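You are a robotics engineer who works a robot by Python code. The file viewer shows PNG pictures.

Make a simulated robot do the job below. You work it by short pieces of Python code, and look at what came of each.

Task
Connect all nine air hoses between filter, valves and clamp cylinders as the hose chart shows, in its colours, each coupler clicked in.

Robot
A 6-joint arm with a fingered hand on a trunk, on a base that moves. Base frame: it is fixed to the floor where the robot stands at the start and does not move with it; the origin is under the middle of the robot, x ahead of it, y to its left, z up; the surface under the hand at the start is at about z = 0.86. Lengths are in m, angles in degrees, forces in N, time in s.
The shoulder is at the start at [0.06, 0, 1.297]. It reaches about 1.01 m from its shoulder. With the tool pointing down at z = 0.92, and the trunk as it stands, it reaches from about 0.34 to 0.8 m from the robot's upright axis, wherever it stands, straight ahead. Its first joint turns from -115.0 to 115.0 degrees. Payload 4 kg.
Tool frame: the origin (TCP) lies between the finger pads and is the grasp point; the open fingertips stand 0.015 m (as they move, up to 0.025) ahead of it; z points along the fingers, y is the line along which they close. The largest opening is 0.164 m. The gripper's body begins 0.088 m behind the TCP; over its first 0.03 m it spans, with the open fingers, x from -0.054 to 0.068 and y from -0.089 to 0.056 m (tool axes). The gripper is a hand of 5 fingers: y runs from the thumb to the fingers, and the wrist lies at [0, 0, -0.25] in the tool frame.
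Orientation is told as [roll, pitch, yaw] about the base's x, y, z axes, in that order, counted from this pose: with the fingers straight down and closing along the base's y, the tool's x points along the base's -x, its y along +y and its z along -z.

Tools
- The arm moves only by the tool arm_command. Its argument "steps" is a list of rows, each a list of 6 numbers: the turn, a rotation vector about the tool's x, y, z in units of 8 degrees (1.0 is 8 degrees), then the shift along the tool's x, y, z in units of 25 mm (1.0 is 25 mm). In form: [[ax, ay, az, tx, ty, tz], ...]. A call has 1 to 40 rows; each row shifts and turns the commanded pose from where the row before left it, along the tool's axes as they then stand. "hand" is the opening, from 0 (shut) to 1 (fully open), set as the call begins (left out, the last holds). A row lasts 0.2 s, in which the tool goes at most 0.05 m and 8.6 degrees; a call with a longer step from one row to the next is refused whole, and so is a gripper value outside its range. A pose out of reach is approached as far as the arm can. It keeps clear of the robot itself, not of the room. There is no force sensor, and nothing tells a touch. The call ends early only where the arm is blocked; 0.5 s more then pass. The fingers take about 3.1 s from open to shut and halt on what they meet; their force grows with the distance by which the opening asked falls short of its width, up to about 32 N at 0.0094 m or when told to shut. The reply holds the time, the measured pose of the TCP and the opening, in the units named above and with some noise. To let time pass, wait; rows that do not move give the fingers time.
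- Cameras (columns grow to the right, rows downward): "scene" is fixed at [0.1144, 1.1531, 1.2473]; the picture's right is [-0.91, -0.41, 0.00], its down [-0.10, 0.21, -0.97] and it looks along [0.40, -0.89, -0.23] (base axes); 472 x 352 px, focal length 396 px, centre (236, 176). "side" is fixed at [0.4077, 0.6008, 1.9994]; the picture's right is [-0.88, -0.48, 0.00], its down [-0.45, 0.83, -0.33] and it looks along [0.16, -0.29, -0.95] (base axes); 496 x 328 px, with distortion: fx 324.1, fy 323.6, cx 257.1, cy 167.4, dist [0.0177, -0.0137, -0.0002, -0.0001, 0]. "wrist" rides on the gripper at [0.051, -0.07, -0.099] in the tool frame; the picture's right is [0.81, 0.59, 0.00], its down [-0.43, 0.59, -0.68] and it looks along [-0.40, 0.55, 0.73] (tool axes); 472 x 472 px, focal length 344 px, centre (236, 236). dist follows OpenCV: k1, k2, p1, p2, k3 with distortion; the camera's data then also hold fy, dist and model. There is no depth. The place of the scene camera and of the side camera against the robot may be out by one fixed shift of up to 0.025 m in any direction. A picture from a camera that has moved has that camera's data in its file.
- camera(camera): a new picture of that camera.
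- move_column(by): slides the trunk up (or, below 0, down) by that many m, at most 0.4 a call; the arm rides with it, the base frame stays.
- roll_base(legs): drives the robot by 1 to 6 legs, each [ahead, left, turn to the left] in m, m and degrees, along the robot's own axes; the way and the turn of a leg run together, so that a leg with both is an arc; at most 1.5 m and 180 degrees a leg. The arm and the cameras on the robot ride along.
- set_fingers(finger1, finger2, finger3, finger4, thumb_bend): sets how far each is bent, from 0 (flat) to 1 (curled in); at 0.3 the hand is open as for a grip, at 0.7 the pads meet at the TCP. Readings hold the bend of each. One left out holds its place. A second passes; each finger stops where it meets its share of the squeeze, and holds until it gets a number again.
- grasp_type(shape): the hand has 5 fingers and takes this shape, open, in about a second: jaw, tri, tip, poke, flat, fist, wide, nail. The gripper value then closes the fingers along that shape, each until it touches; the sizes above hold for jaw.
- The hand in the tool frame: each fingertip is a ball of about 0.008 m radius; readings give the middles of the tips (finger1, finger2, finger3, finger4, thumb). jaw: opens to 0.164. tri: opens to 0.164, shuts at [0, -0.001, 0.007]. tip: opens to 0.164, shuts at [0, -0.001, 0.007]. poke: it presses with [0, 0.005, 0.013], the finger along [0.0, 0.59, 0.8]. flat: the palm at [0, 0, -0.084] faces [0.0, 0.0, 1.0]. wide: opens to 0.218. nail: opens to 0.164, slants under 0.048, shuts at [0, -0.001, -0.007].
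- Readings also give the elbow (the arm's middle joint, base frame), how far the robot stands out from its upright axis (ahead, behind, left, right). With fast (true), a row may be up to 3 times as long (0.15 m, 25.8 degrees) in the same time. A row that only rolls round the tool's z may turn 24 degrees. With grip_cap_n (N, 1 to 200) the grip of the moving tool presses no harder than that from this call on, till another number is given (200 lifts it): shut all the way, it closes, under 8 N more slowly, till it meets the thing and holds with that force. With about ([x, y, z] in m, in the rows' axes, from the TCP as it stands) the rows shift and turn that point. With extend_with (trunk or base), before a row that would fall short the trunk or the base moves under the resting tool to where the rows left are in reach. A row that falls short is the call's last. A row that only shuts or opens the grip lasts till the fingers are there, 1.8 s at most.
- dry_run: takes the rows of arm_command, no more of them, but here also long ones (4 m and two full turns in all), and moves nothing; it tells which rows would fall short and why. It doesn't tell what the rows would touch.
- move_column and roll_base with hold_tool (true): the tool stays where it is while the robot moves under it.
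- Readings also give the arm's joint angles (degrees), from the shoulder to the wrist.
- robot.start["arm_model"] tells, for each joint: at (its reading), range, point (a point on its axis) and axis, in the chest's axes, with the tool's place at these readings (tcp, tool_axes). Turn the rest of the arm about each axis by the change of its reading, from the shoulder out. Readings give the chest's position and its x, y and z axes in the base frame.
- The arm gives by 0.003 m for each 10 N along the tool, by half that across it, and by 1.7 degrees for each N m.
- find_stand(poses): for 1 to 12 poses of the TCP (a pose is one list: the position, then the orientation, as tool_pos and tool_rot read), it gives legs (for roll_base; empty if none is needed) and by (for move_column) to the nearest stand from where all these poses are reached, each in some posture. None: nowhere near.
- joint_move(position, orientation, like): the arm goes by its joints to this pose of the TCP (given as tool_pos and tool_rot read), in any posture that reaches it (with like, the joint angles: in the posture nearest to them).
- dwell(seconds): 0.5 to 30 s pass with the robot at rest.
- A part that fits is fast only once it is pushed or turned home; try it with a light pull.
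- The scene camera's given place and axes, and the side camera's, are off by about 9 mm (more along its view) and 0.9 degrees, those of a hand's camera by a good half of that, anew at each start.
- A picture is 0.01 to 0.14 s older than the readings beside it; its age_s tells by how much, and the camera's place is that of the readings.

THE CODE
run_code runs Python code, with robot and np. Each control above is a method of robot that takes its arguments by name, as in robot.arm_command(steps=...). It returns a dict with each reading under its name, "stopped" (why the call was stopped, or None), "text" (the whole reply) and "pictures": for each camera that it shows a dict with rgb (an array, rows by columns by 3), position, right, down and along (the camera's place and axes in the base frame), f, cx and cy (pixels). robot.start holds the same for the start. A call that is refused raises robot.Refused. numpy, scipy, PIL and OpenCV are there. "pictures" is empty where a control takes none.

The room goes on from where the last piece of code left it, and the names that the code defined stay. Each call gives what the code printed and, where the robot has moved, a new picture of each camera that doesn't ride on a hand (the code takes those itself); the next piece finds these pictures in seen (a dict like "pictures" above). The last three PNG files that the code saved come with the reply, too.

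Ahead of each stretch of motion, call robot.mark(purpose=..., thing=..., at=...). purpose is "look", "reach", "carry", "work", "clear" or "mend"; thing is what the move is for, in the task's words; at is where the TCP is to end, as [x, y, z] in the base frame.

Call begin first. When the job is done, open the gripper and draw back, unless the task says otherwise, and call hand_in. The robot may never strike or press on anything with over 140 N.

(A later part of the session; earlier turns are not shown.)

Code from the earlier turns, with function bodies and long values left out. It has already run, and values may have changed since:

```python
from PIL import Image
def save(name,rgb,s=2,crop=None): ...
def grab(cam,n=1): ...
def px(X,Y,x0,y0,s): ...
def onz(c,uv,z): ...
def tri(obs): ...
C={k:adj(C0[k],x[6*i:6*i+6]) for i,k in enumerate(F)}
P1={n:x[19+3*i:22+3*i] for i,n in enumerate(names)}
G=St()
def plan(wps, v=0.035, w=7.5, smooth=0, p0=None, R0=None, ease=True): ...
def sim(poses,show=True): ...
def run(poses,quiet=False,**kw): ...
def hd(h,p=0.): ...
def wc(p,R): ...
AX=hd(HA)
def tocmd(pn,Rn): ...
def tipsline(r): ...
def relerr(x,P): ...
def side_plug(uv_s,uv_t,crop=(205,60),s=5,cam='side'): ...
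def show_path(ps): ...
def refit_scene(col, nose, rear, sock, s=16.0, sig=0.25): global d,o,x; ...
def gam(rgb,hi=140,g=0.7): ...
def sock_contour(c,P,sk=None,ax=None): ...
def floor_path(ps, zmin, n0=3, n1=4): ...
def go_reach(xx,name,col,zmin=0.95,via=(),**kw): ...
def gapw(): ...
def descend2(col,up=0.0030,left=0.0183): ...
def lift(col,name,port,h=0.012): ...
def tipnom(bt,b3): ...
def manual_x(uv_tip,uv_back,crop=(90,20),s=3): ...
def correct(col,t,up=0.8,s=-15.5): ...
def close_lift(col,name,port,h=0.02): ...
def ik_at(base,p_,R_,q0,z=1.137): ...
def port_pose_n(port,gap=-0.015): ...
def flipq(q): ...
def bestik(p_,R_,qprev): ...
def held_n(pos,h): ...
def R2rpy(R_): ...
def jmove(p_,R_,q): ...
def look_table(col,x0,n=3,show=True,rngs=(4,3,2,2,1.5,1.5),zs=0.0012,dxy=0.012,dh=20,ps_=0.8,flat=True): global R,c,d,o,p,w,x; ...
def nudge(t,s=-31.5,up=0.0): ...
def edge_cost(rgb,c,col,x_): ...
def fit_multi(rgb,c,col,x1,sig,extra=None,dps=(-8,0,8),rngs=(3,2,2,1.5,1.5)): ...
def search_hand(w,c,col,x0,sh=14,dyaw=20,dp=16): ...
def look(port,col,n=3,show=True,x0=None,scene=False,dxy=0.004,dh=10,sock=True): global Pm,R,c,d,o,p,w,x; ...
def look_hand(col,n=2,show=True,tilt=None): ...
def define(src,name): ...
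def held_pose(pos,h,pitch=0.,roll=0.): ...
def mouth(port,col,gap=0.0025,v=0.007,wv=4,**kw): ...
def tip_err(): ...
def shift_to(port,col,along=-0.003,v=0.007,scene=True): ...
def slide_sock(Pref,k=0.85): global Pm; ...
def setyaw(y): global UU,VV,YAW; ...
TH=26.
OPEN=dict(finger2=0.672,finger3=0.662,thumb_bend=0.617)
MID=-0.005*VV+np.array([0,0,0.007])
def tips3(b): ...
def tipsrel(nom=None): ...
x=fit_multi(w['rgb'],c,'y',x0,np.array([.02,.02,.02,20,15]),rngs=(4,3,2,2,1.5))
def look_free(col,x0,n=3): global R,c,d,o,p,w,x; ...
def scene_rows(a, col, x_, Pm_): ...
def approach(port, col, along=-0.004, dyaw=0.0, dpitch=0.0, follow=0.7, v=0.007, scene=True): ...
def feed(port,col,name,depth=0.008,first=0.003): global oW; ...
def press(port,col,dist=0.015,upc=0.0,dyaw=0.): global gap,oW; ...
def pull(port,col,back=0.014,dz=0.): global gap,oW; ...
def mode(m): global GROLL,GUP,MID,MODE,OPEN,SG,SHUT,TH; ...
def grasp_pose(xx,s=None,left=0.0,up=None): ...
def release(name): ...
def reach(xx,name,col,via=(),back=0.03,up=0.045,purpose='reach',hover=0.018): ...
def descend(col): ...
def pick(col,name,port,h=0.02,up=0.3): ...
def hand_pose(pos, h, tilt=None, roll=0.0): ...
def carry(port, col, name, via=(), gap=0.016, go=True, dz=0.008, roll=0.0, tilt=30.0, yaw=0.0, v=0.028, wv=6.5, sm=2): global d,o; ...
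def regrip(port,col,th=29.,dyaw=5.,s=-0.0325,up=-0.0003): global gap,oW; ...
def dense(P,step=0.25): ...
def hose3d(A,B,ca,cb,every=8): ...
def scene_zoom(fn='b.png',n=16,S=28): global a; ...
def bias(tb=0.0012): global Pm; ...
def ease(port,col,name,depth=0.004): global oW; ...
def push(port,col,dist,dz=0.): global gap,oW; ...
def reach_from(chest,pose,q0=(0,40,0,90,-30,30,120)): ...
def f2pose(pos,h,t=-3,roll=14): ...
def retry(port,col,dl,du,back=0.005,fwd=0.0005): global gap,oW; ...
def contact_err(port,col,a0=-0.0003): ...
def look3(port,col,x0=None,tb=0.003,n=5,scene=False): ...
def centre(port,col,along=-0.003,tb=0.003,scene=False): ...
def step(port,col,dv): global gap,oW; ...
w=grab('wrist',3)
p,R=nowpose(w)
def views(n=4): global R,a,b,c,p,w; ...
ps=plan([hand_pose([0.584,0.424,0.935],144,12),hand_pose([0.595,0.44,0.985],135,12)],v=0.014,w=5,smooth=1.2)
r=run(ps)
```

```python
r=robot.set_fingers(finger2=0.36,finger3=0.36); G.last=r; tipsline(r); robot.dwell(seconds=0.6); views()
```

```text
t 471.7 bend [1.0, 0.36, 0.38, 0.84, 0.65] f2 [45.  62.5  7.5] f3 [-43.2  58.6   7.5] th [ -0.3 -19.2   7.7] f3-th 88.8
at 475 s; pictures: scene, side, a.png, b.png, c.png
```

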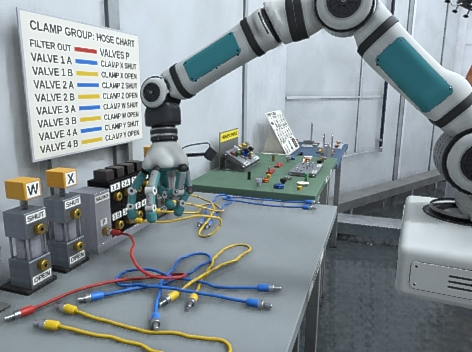

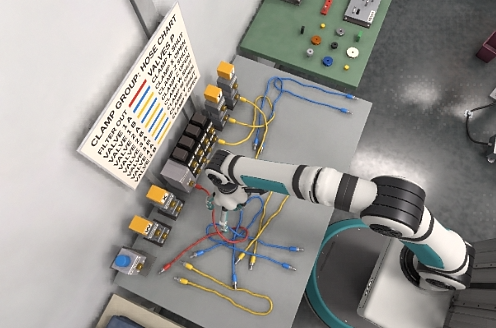

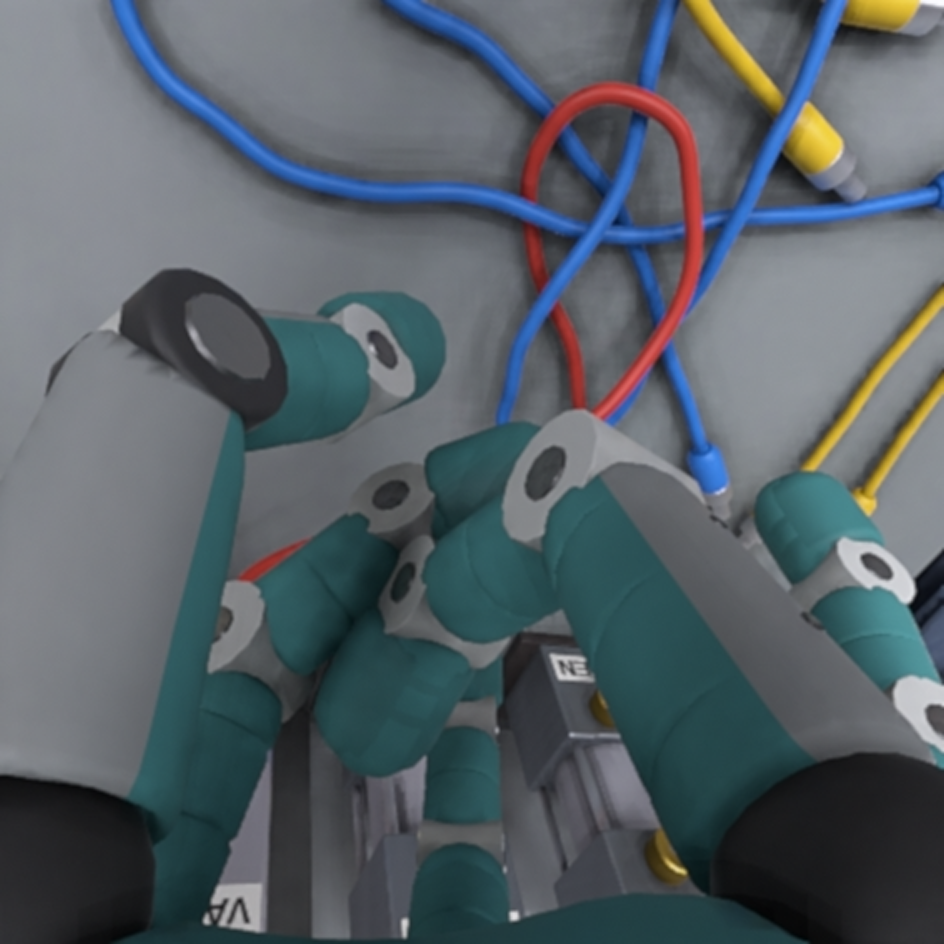

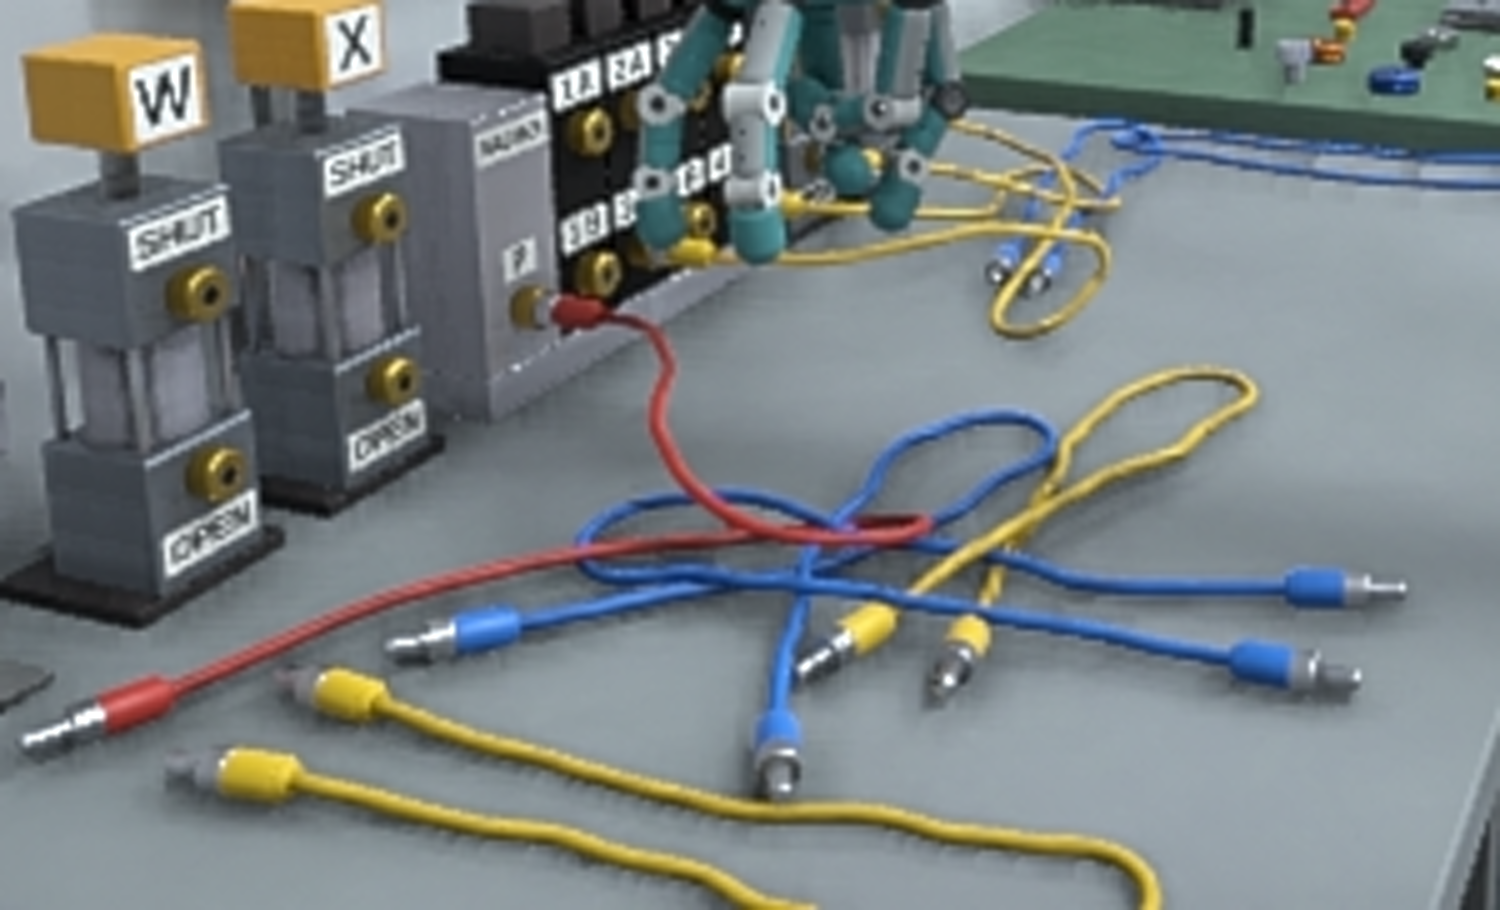

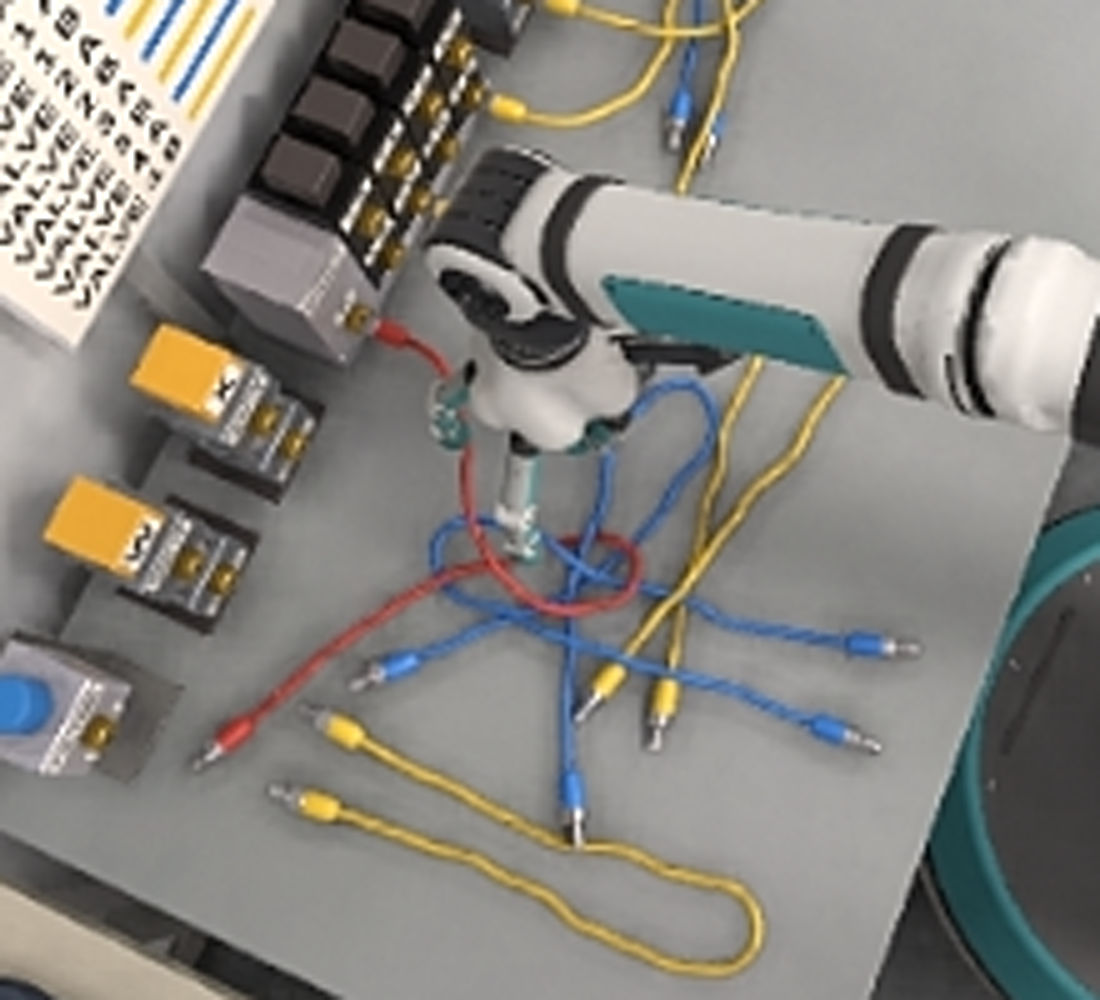

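```python
r=robot.set_fingers(**OPEN); G.last=r; tipsline(r)
xx=side_plug((233,733),(195,768),crop=(120,120),s=5)
go_reach(xx,'red hose coupler','r',zmin=0.96,back=0); save('c.png',w['rgb'],2)
```

```text
t 478.9 bend [1.0, 0.59, 0.56, 0.84, 0.66] f2 [18.1 24.4  7.5] f3 [-19.9  28.1  10.8] th [ -0.2 -17.3   7.4] f3-th 49.6
plug [ 0.7168  0.72    0.8685 72.8084  0.    ] L 0.032
rows 13 qmin [-21.  37.  60.  11.  46. -58.] qmax [-8. 59. 82. 31. 68.  2.]  zmin 0.895 zmax 0.990
rows 13 min [-21.  37.   0.  60.  11.  46. -58.] max [-8. 59.  0. 82. 31. 68.  2.] end [-21.  59.   0.  60.  31.  46.   2.] err 0.0 maxstep 7.8
t 482.5 stopped None pos [0.7082, 0.6874, 0.895] err mm [ 1.6  1.  -0.4] deg [-0.1  0.1 -0.2] q [-20.9, 59.0, 0.0, 60.8, 30.7, 46.2, 1.5]
t 482.5 bend [1.0, 0.61, 0.66, 0.84, 0.66] f2 [16.4 21.6  7. ] f3 [-10.1  12.6   7. ] th [  0.1 -15.9   7. ] f3-th 30.3
off [ 1.8  1.5 -0.9] fit [0.7204 0.7229 0.8678] [70.6  0.9] {'s': (28, -0.0), 'f': (15, 0.23), 'h': (8, 0.05), 'c': (11, -0.27), 'n': (16, 0.21), 'e': (10, -0.3), 't': (7, 0.22)} sd [0.25 0.11 0.33 0.24 0.38]
a.png crop (90, 20, 400, 300) s 3
at 483 s; pictures: scene, side, a.png, c.png
```

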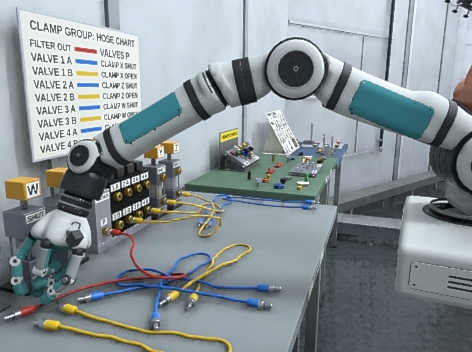

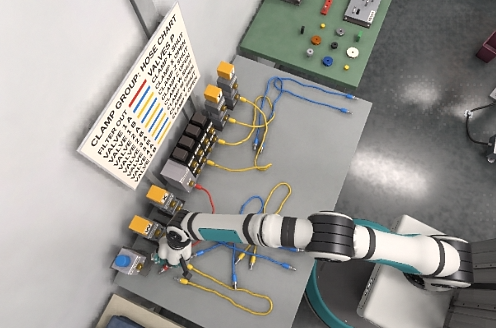

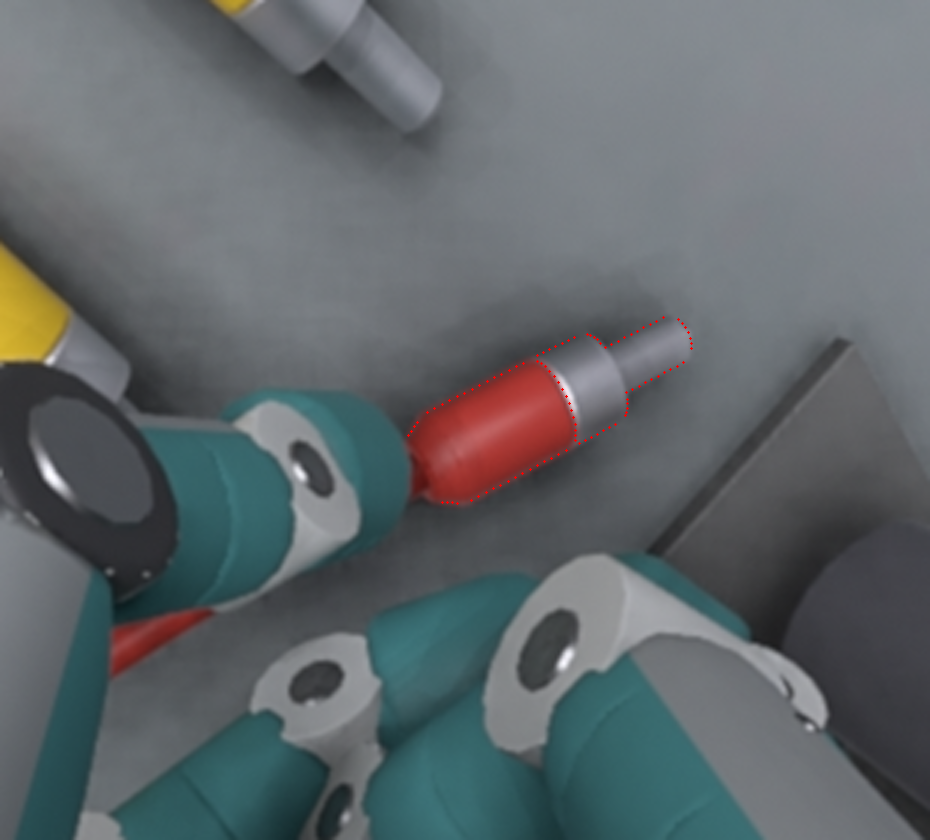

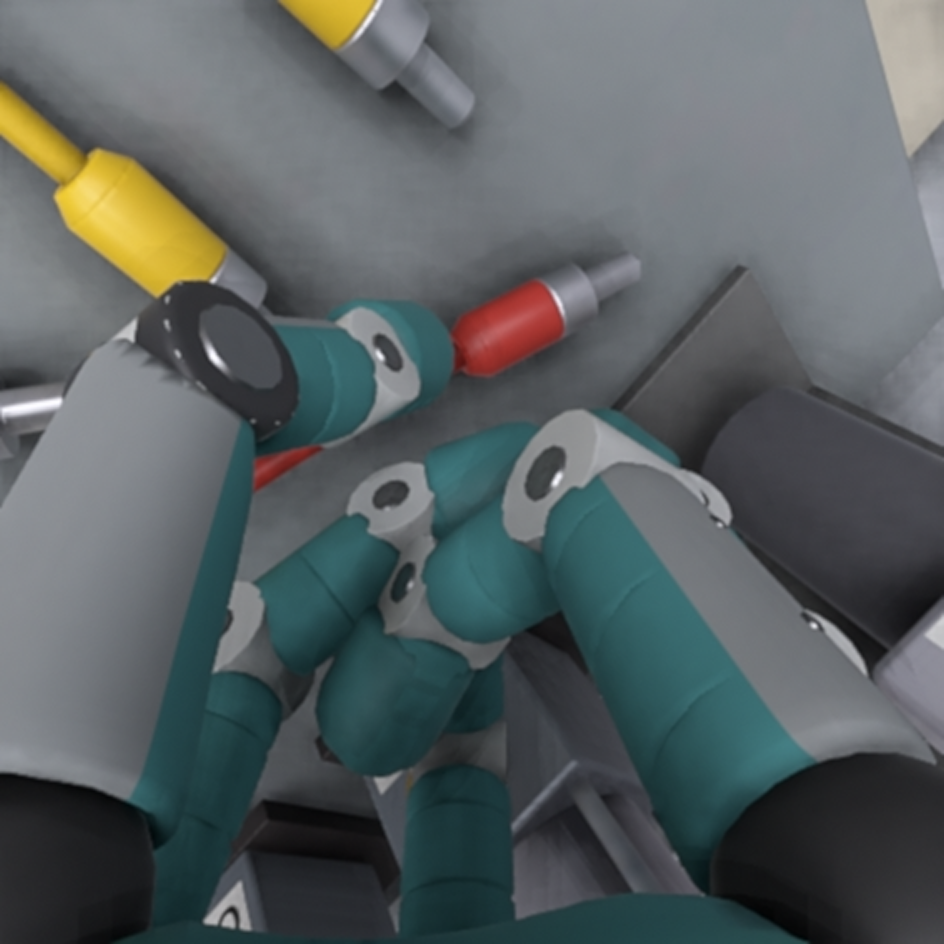

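```python
def descend2(col,dh=0.,s=-0.032,zt=0.8692):
    M=x[:3]+s*hd(x[3]); M[2]=zt
    pg,Rg=tocmd(*hand_pose(M,x[3]+dh,TH))
    r=run(plan([(pg+[0,0,0.009],Rg,0.008),(pg,Rg,0.005)],smooth=1))
    look_table(col,x,dxy=0.004,dh=5,zs=0.0015); t=tipsrel(OPEN)[1:]; print('f3',t[0].round(1),'th',t[1].round(1),'z',(p+R@MID)[2].round(4)); Image.open('a.png').save('b.png'); return t
t=descend2('r',dh=-7)
```

```text
t 485.2 stopped None pos [0.7094, 0.6913, 0.8784] err mm [1.5 0.6 0.7] deg [-0.1  0.1  0. ] q [-22.2, 58.5, 0.0, 64.6, 29.7, 38.8, 10.1]
off [0.9 0.7 0.1] fit [0.7192 0.7223 0.868 ] [71.1  1.3] {'s': (28, 0.02), 'f': (15, 0.17), 'h': (8, 0.01), 'c': (13, -0.14), 'n': (17, 0.29), 'e': (9, -0.21), 't': (7, 0.28)} sd [0.21 0.06 0.25 0.26 0.35]
a.png crop (90, 20, 400, 300) s 3
f3 [-35.8 -14.6   2. ] th [-31.4  13.9   2.2] z 0.8701
at 485 s; pictures: scene, side, a.png, b.png
```

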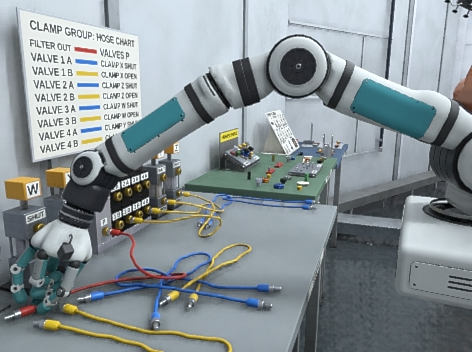

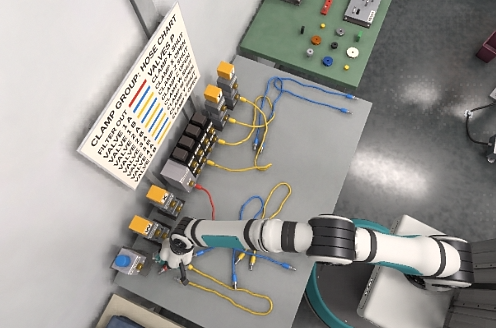

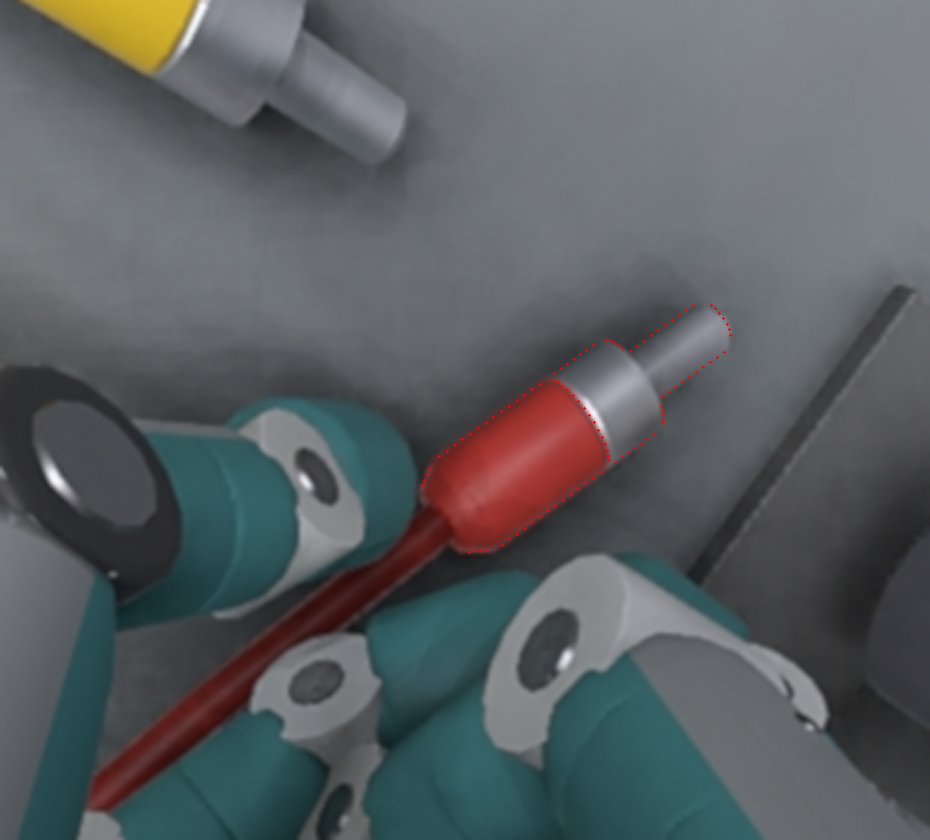

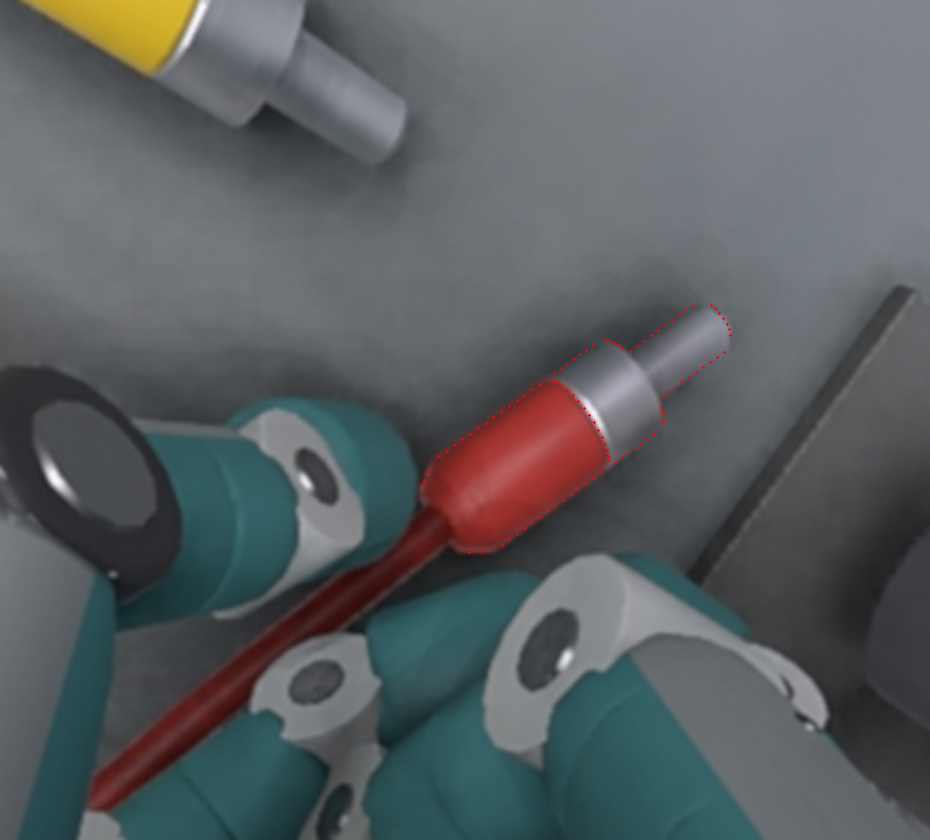

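```python
r=run([(G.p+hd(x[3])*0.0013+[0,0,-0.0012],G.R)])
SH2=dict(finger3=0.722,thumb_bend=0.71)
r=robot.set_fingers(**SH2); G.last=r; tipsline(r)
robot.mark(purpose='carry',thing='red hose coupler',at=[float(v) for v in P1['F']-AX*0.03+[0,0,0.01]])
r=run([(G.p+np.array([-0.004*k*k,0.004*k*k,0.02*k]),G.R) for k in (0.15,0.45,0.8,1.0)],quiet=True); tipsline(r); look_hand('r',tilt=TH+3)
```

```text
t 485.9 stopped None pos [0.7109, 0.6922, 0.8773] err mm [2.6 0.3 0.8] deg [-0.1  0.1  0. ] q [-22.3, 58.7, 0.0, 64.2, 29.6, 38.8, 10.3]
t 487.2 bend [1.0, 0.61, 0.69, 0.84, 0.7] f2 [16.4 21.6  7. ] f3 [-5.2  5.6  6.3] th [ -0.7 -10.1   7.6] f3-th 16.4
t 488.4 bend [1.0, 0.61, 0.69, 0.84, 0.7] f2 [16.4 21.6  7. ] f3 [-6.3  6.6  8.3] th [  0.2 -11.9   8.4] f3-th 19.6
costs [(29.4, np.float64(-5.9)), (29.4, np.float64(-5.9)), (29.4, np.float64(-5.9)), (29.4, np.float64(-5.9)), (29.4, np.float64(-5.9))] fit [0.7215 0.7252 0.8819] [60.6 -5.9] {'s': (28, -0.05), 'f': (15, 0.22), 'h': (5, 0.22), 'c': (14, -0.11), 'n': (19, 0.03), 'e': (10, -0.19), 't': (7, 0.12)} sd [0.3  0.07 0.35 0.23 0.31]
inhand [20.4  8.6 28.2] tilt 33.9 yaw -3.1
f2 s -10.9 left -14.2 up 17.7 (22.7); f3 s -32.3 left -8.0 up 2.0 (8.3); th s -32.9 left 11.6 up 2.2 (11.8);
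at 488 s; pictures: scene, side, a.png
```

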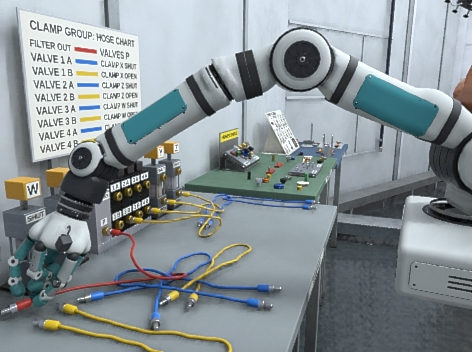

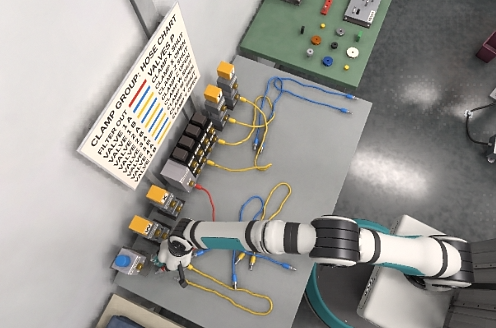

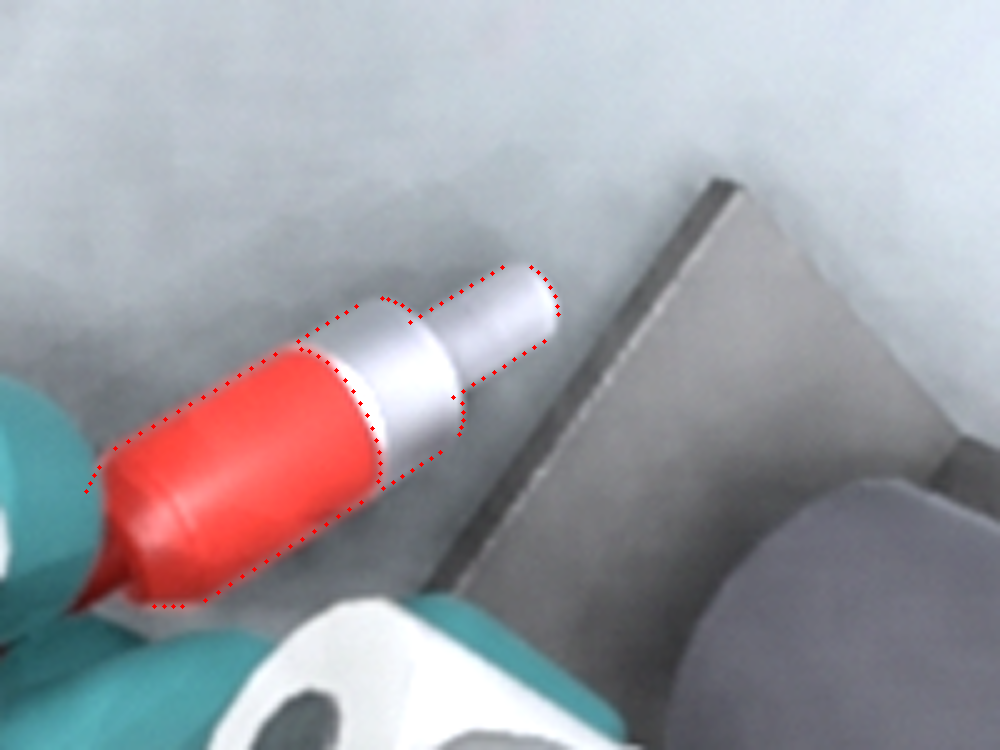

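```python
for L in G.log:
    if abs(L[2][1]-0.76)<0.002 and abs(L[2][2]-0.9662)<0.002: cc=wc(np.array(L[2]),L[1])
print(tri([(cc,px(395,320,215,85,5)),(C['side'],np.array([340,882])/3)]).round(3))
b=grab('side',4); save('c.png',b['rgb'],5,(70,230,300,328)); save('a.png',grab('wrist',2)['rgb'],2)
print(onz(C['side'],np.array([540,984])/3,0.86).round(3),onz(C['side'],np.array([430,965])/3,0.88).round(3))
```

```text
[0.84  0.881 0.805]
[0.572 0.844 0.86 ] [0.681 0.881 0.88 ]
at 488 s; pictures: c.png, a.png
```

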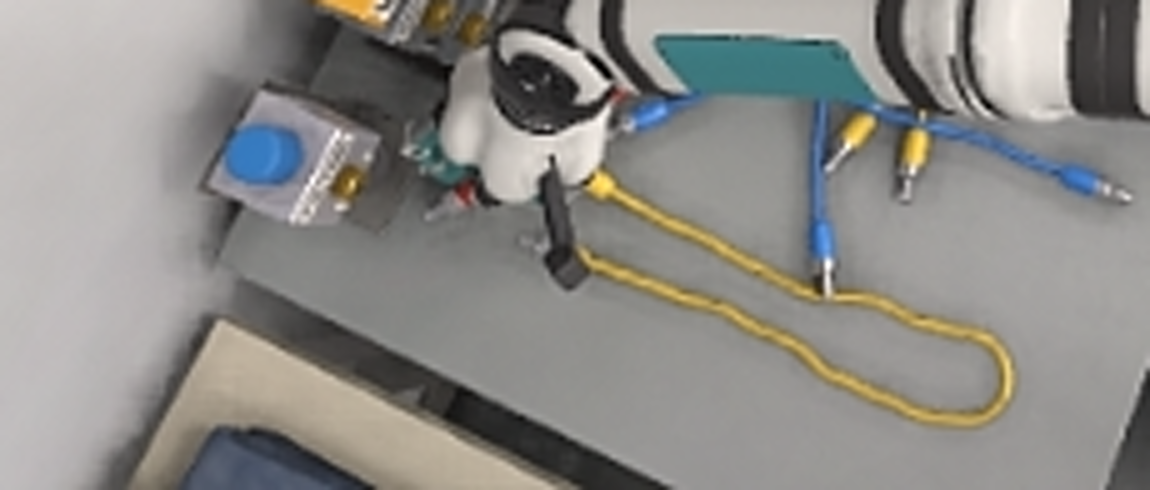

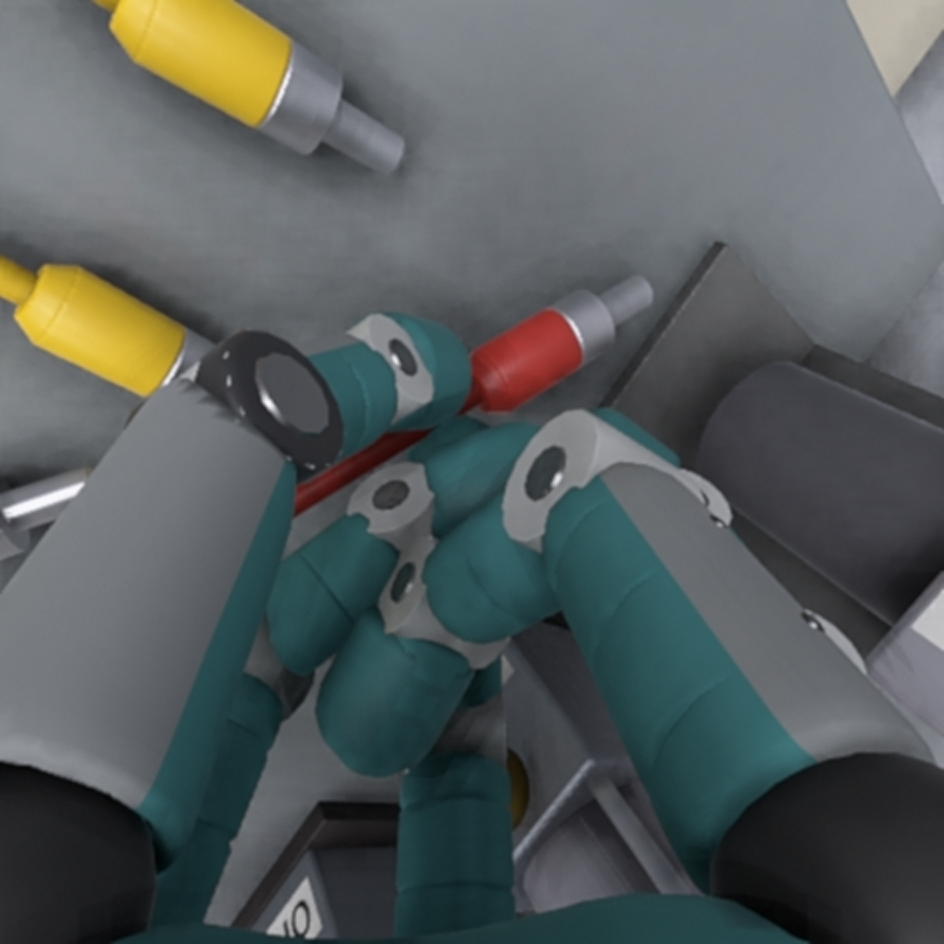

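```python
robot.mark(purpose='mend',thing='red hose',at=[0.56,0.80,0.90])
ps=plan([hand_pose([0.680,0.745,0.894],76,30),hand_pose([0.625,0.785,0.894],94,30),hand_pose([0.565,0.805,0.894],106,30)],v=0.014,w=5,smooth=2); Q,e=sim(ps)
r=run(ps); tipsline(r); look_hand('r',tilt=32,show=False); views()
```

```text
rows 16 min [-32.  56.   0.  60.  29.  40. -23.] max [-23.  59.   0.  66.  36.  55.  11.] end [-32.  56.   0.  66.  36.  55. -23.] err 0.0 maxstep 2.9
t 491.9 stopped None pos [0.5683, 0.8045, 0.9009] err mm [ 2.9  0.2 -0.7] deg [ 0.1  0.1 -0.3] q [-31.7, 55.9, 0.0, 66.5, 36.4, 54.6, -22.9]
t 491.9 bend [1.0, 0.61, 0.69, 0.84, 0.7] f2 [16.4 21.6  7. ] f3 [-6.1  4.6  8.2] th [  0.2 -11.9   8.4] f3-th 17.7
costs [(50.1, np.float64(-2.8)), (50.2, np.float64(-2.8)), (51.0, np.float64(-2.7)), (51.1, np.float64(-2.7)), (51.3, np.float64(-2.7))] fit [0.5623 0.84   0.8845] [101.4  -2.7] {'s': (28, 0.19), 'f': (15, -0.03), 'h': (6, -0.24), 'c': (14, -0.43), 'n': (16, -0.17), 'e': (9, -0.27), 't': (7, 0.06)} sd [0.2  0.28 0.37 0.22 0.31]
inhand [19.4 11.1 31.2] tilt 32.8 yaw -4.5
f2 s -11.9 left -11.9 up 20.5 (23.7); f3 s -34.3 left -4.4 up 5.1 (6.7); th s -34.8 left 13.3 up 5.4 (14.3);
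at 492 s; pictures: scene, side, a.png, b.png, c.png
```

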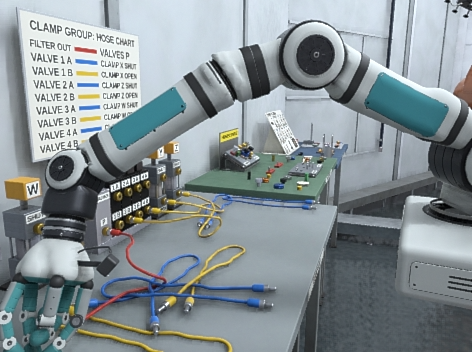

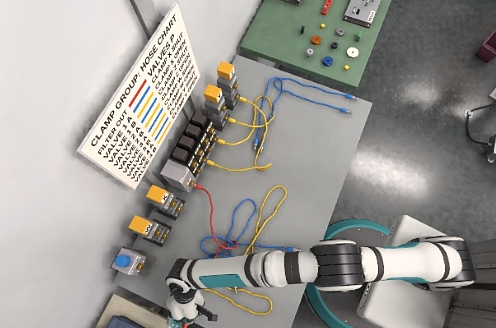

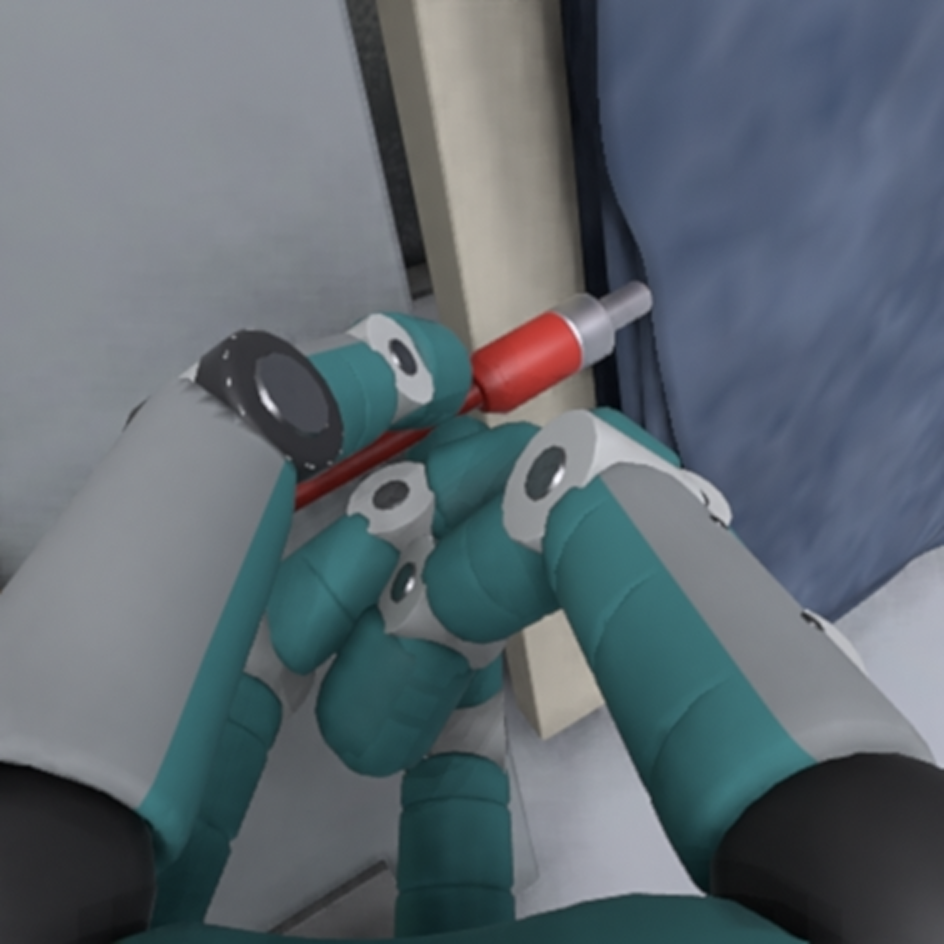

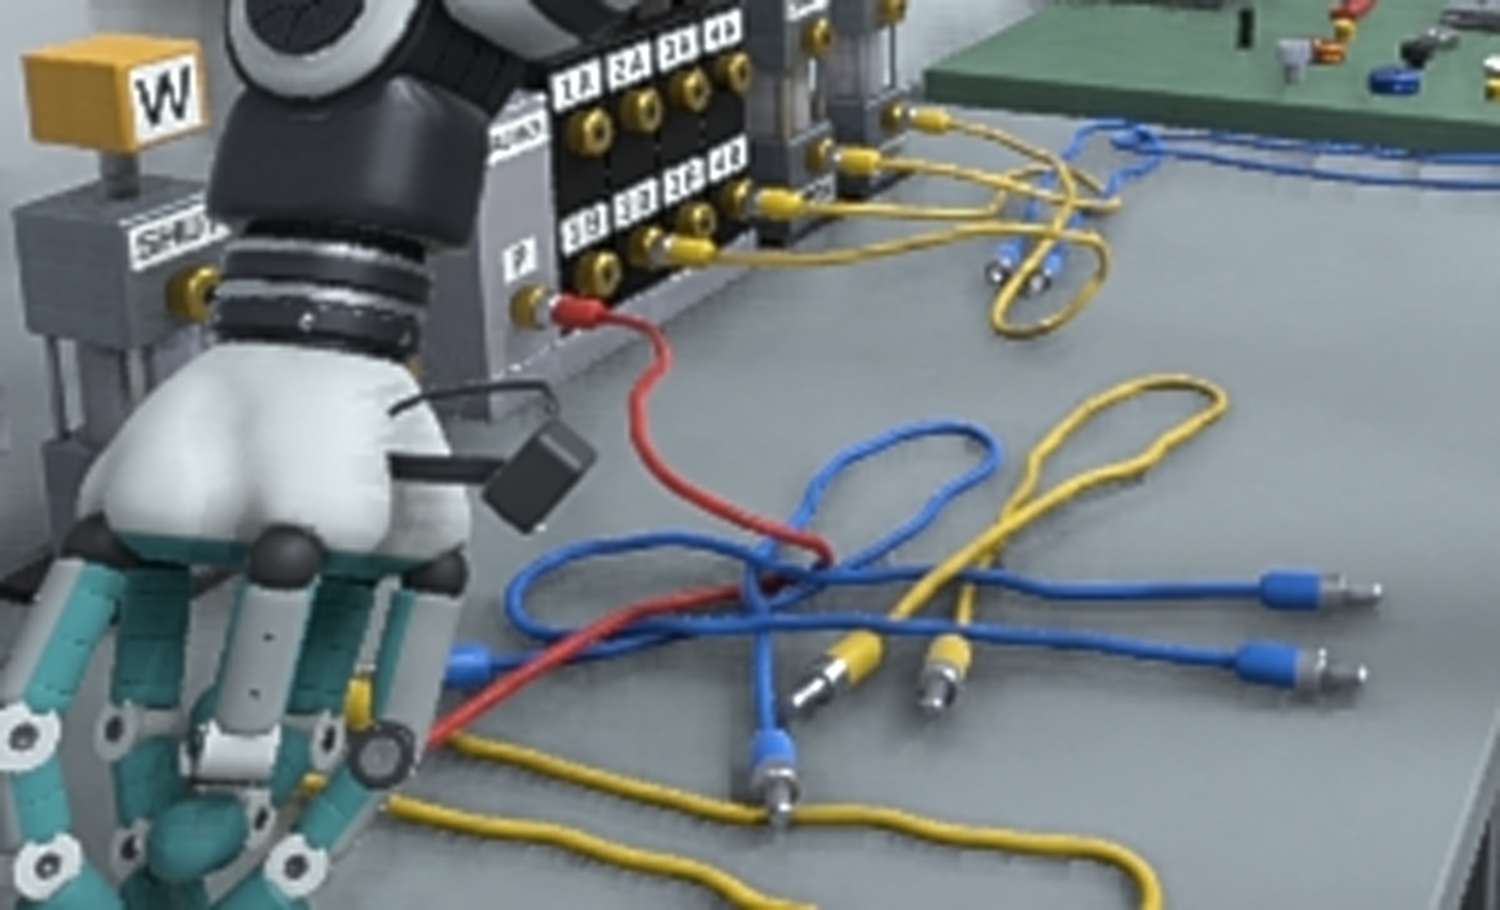

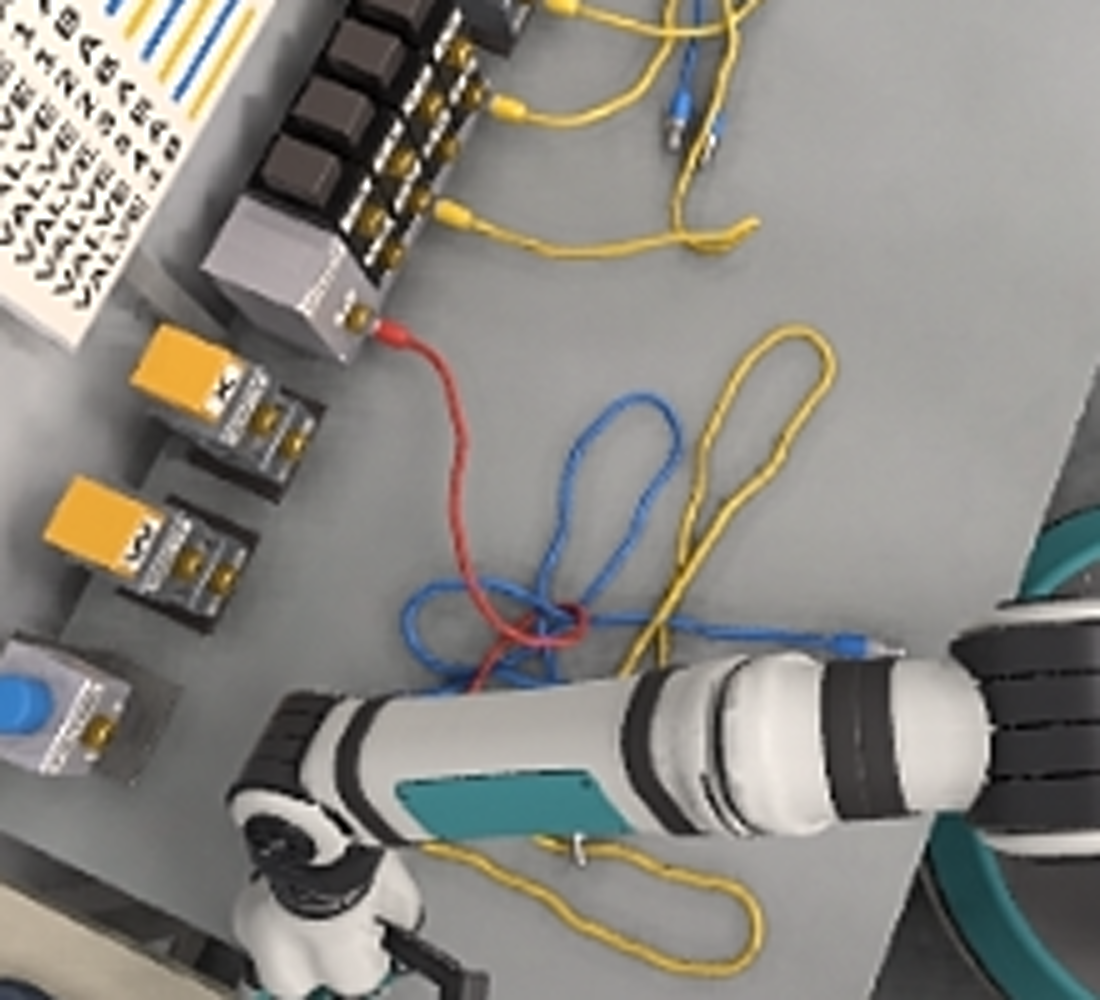

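```python
ps=plan([hand_pose([0.515,0.825,0.897],116,30)],v=0.010,w=5,smooth=1.5); Q,e=sim(ps)
r=run(ps); tipsline(r); views()
```

```text
rows 7 min [-35.  54.   0.  66.  36.  55. -29.] max [-32.  56.   0.  69.  36.  57. -23.] end [-35.  54.   0.  69.  36.  57. -29.] err 0.0 maxstep 1.2
t 493.8 stopped None pos [0.5168, 0.8243, 0.9045] err mm [ 1.3 -0.  -0.1] deg [-0.   0.1 -0.1] q [-35.0, 54.1, 0.0, 69.4, 36.2, 57.2, -29.2]
t 493.8 bend [1.0, 0.61, 0.69, 0.84, 0.7] f2 [16.4 21.6  7. ] f3 [-6.1  4.6  8.2] th [  0.2 -11.9   8.4] f3-th 17.7
at 494 s; pictures: scene, side, a.png, b.png, c.png
```

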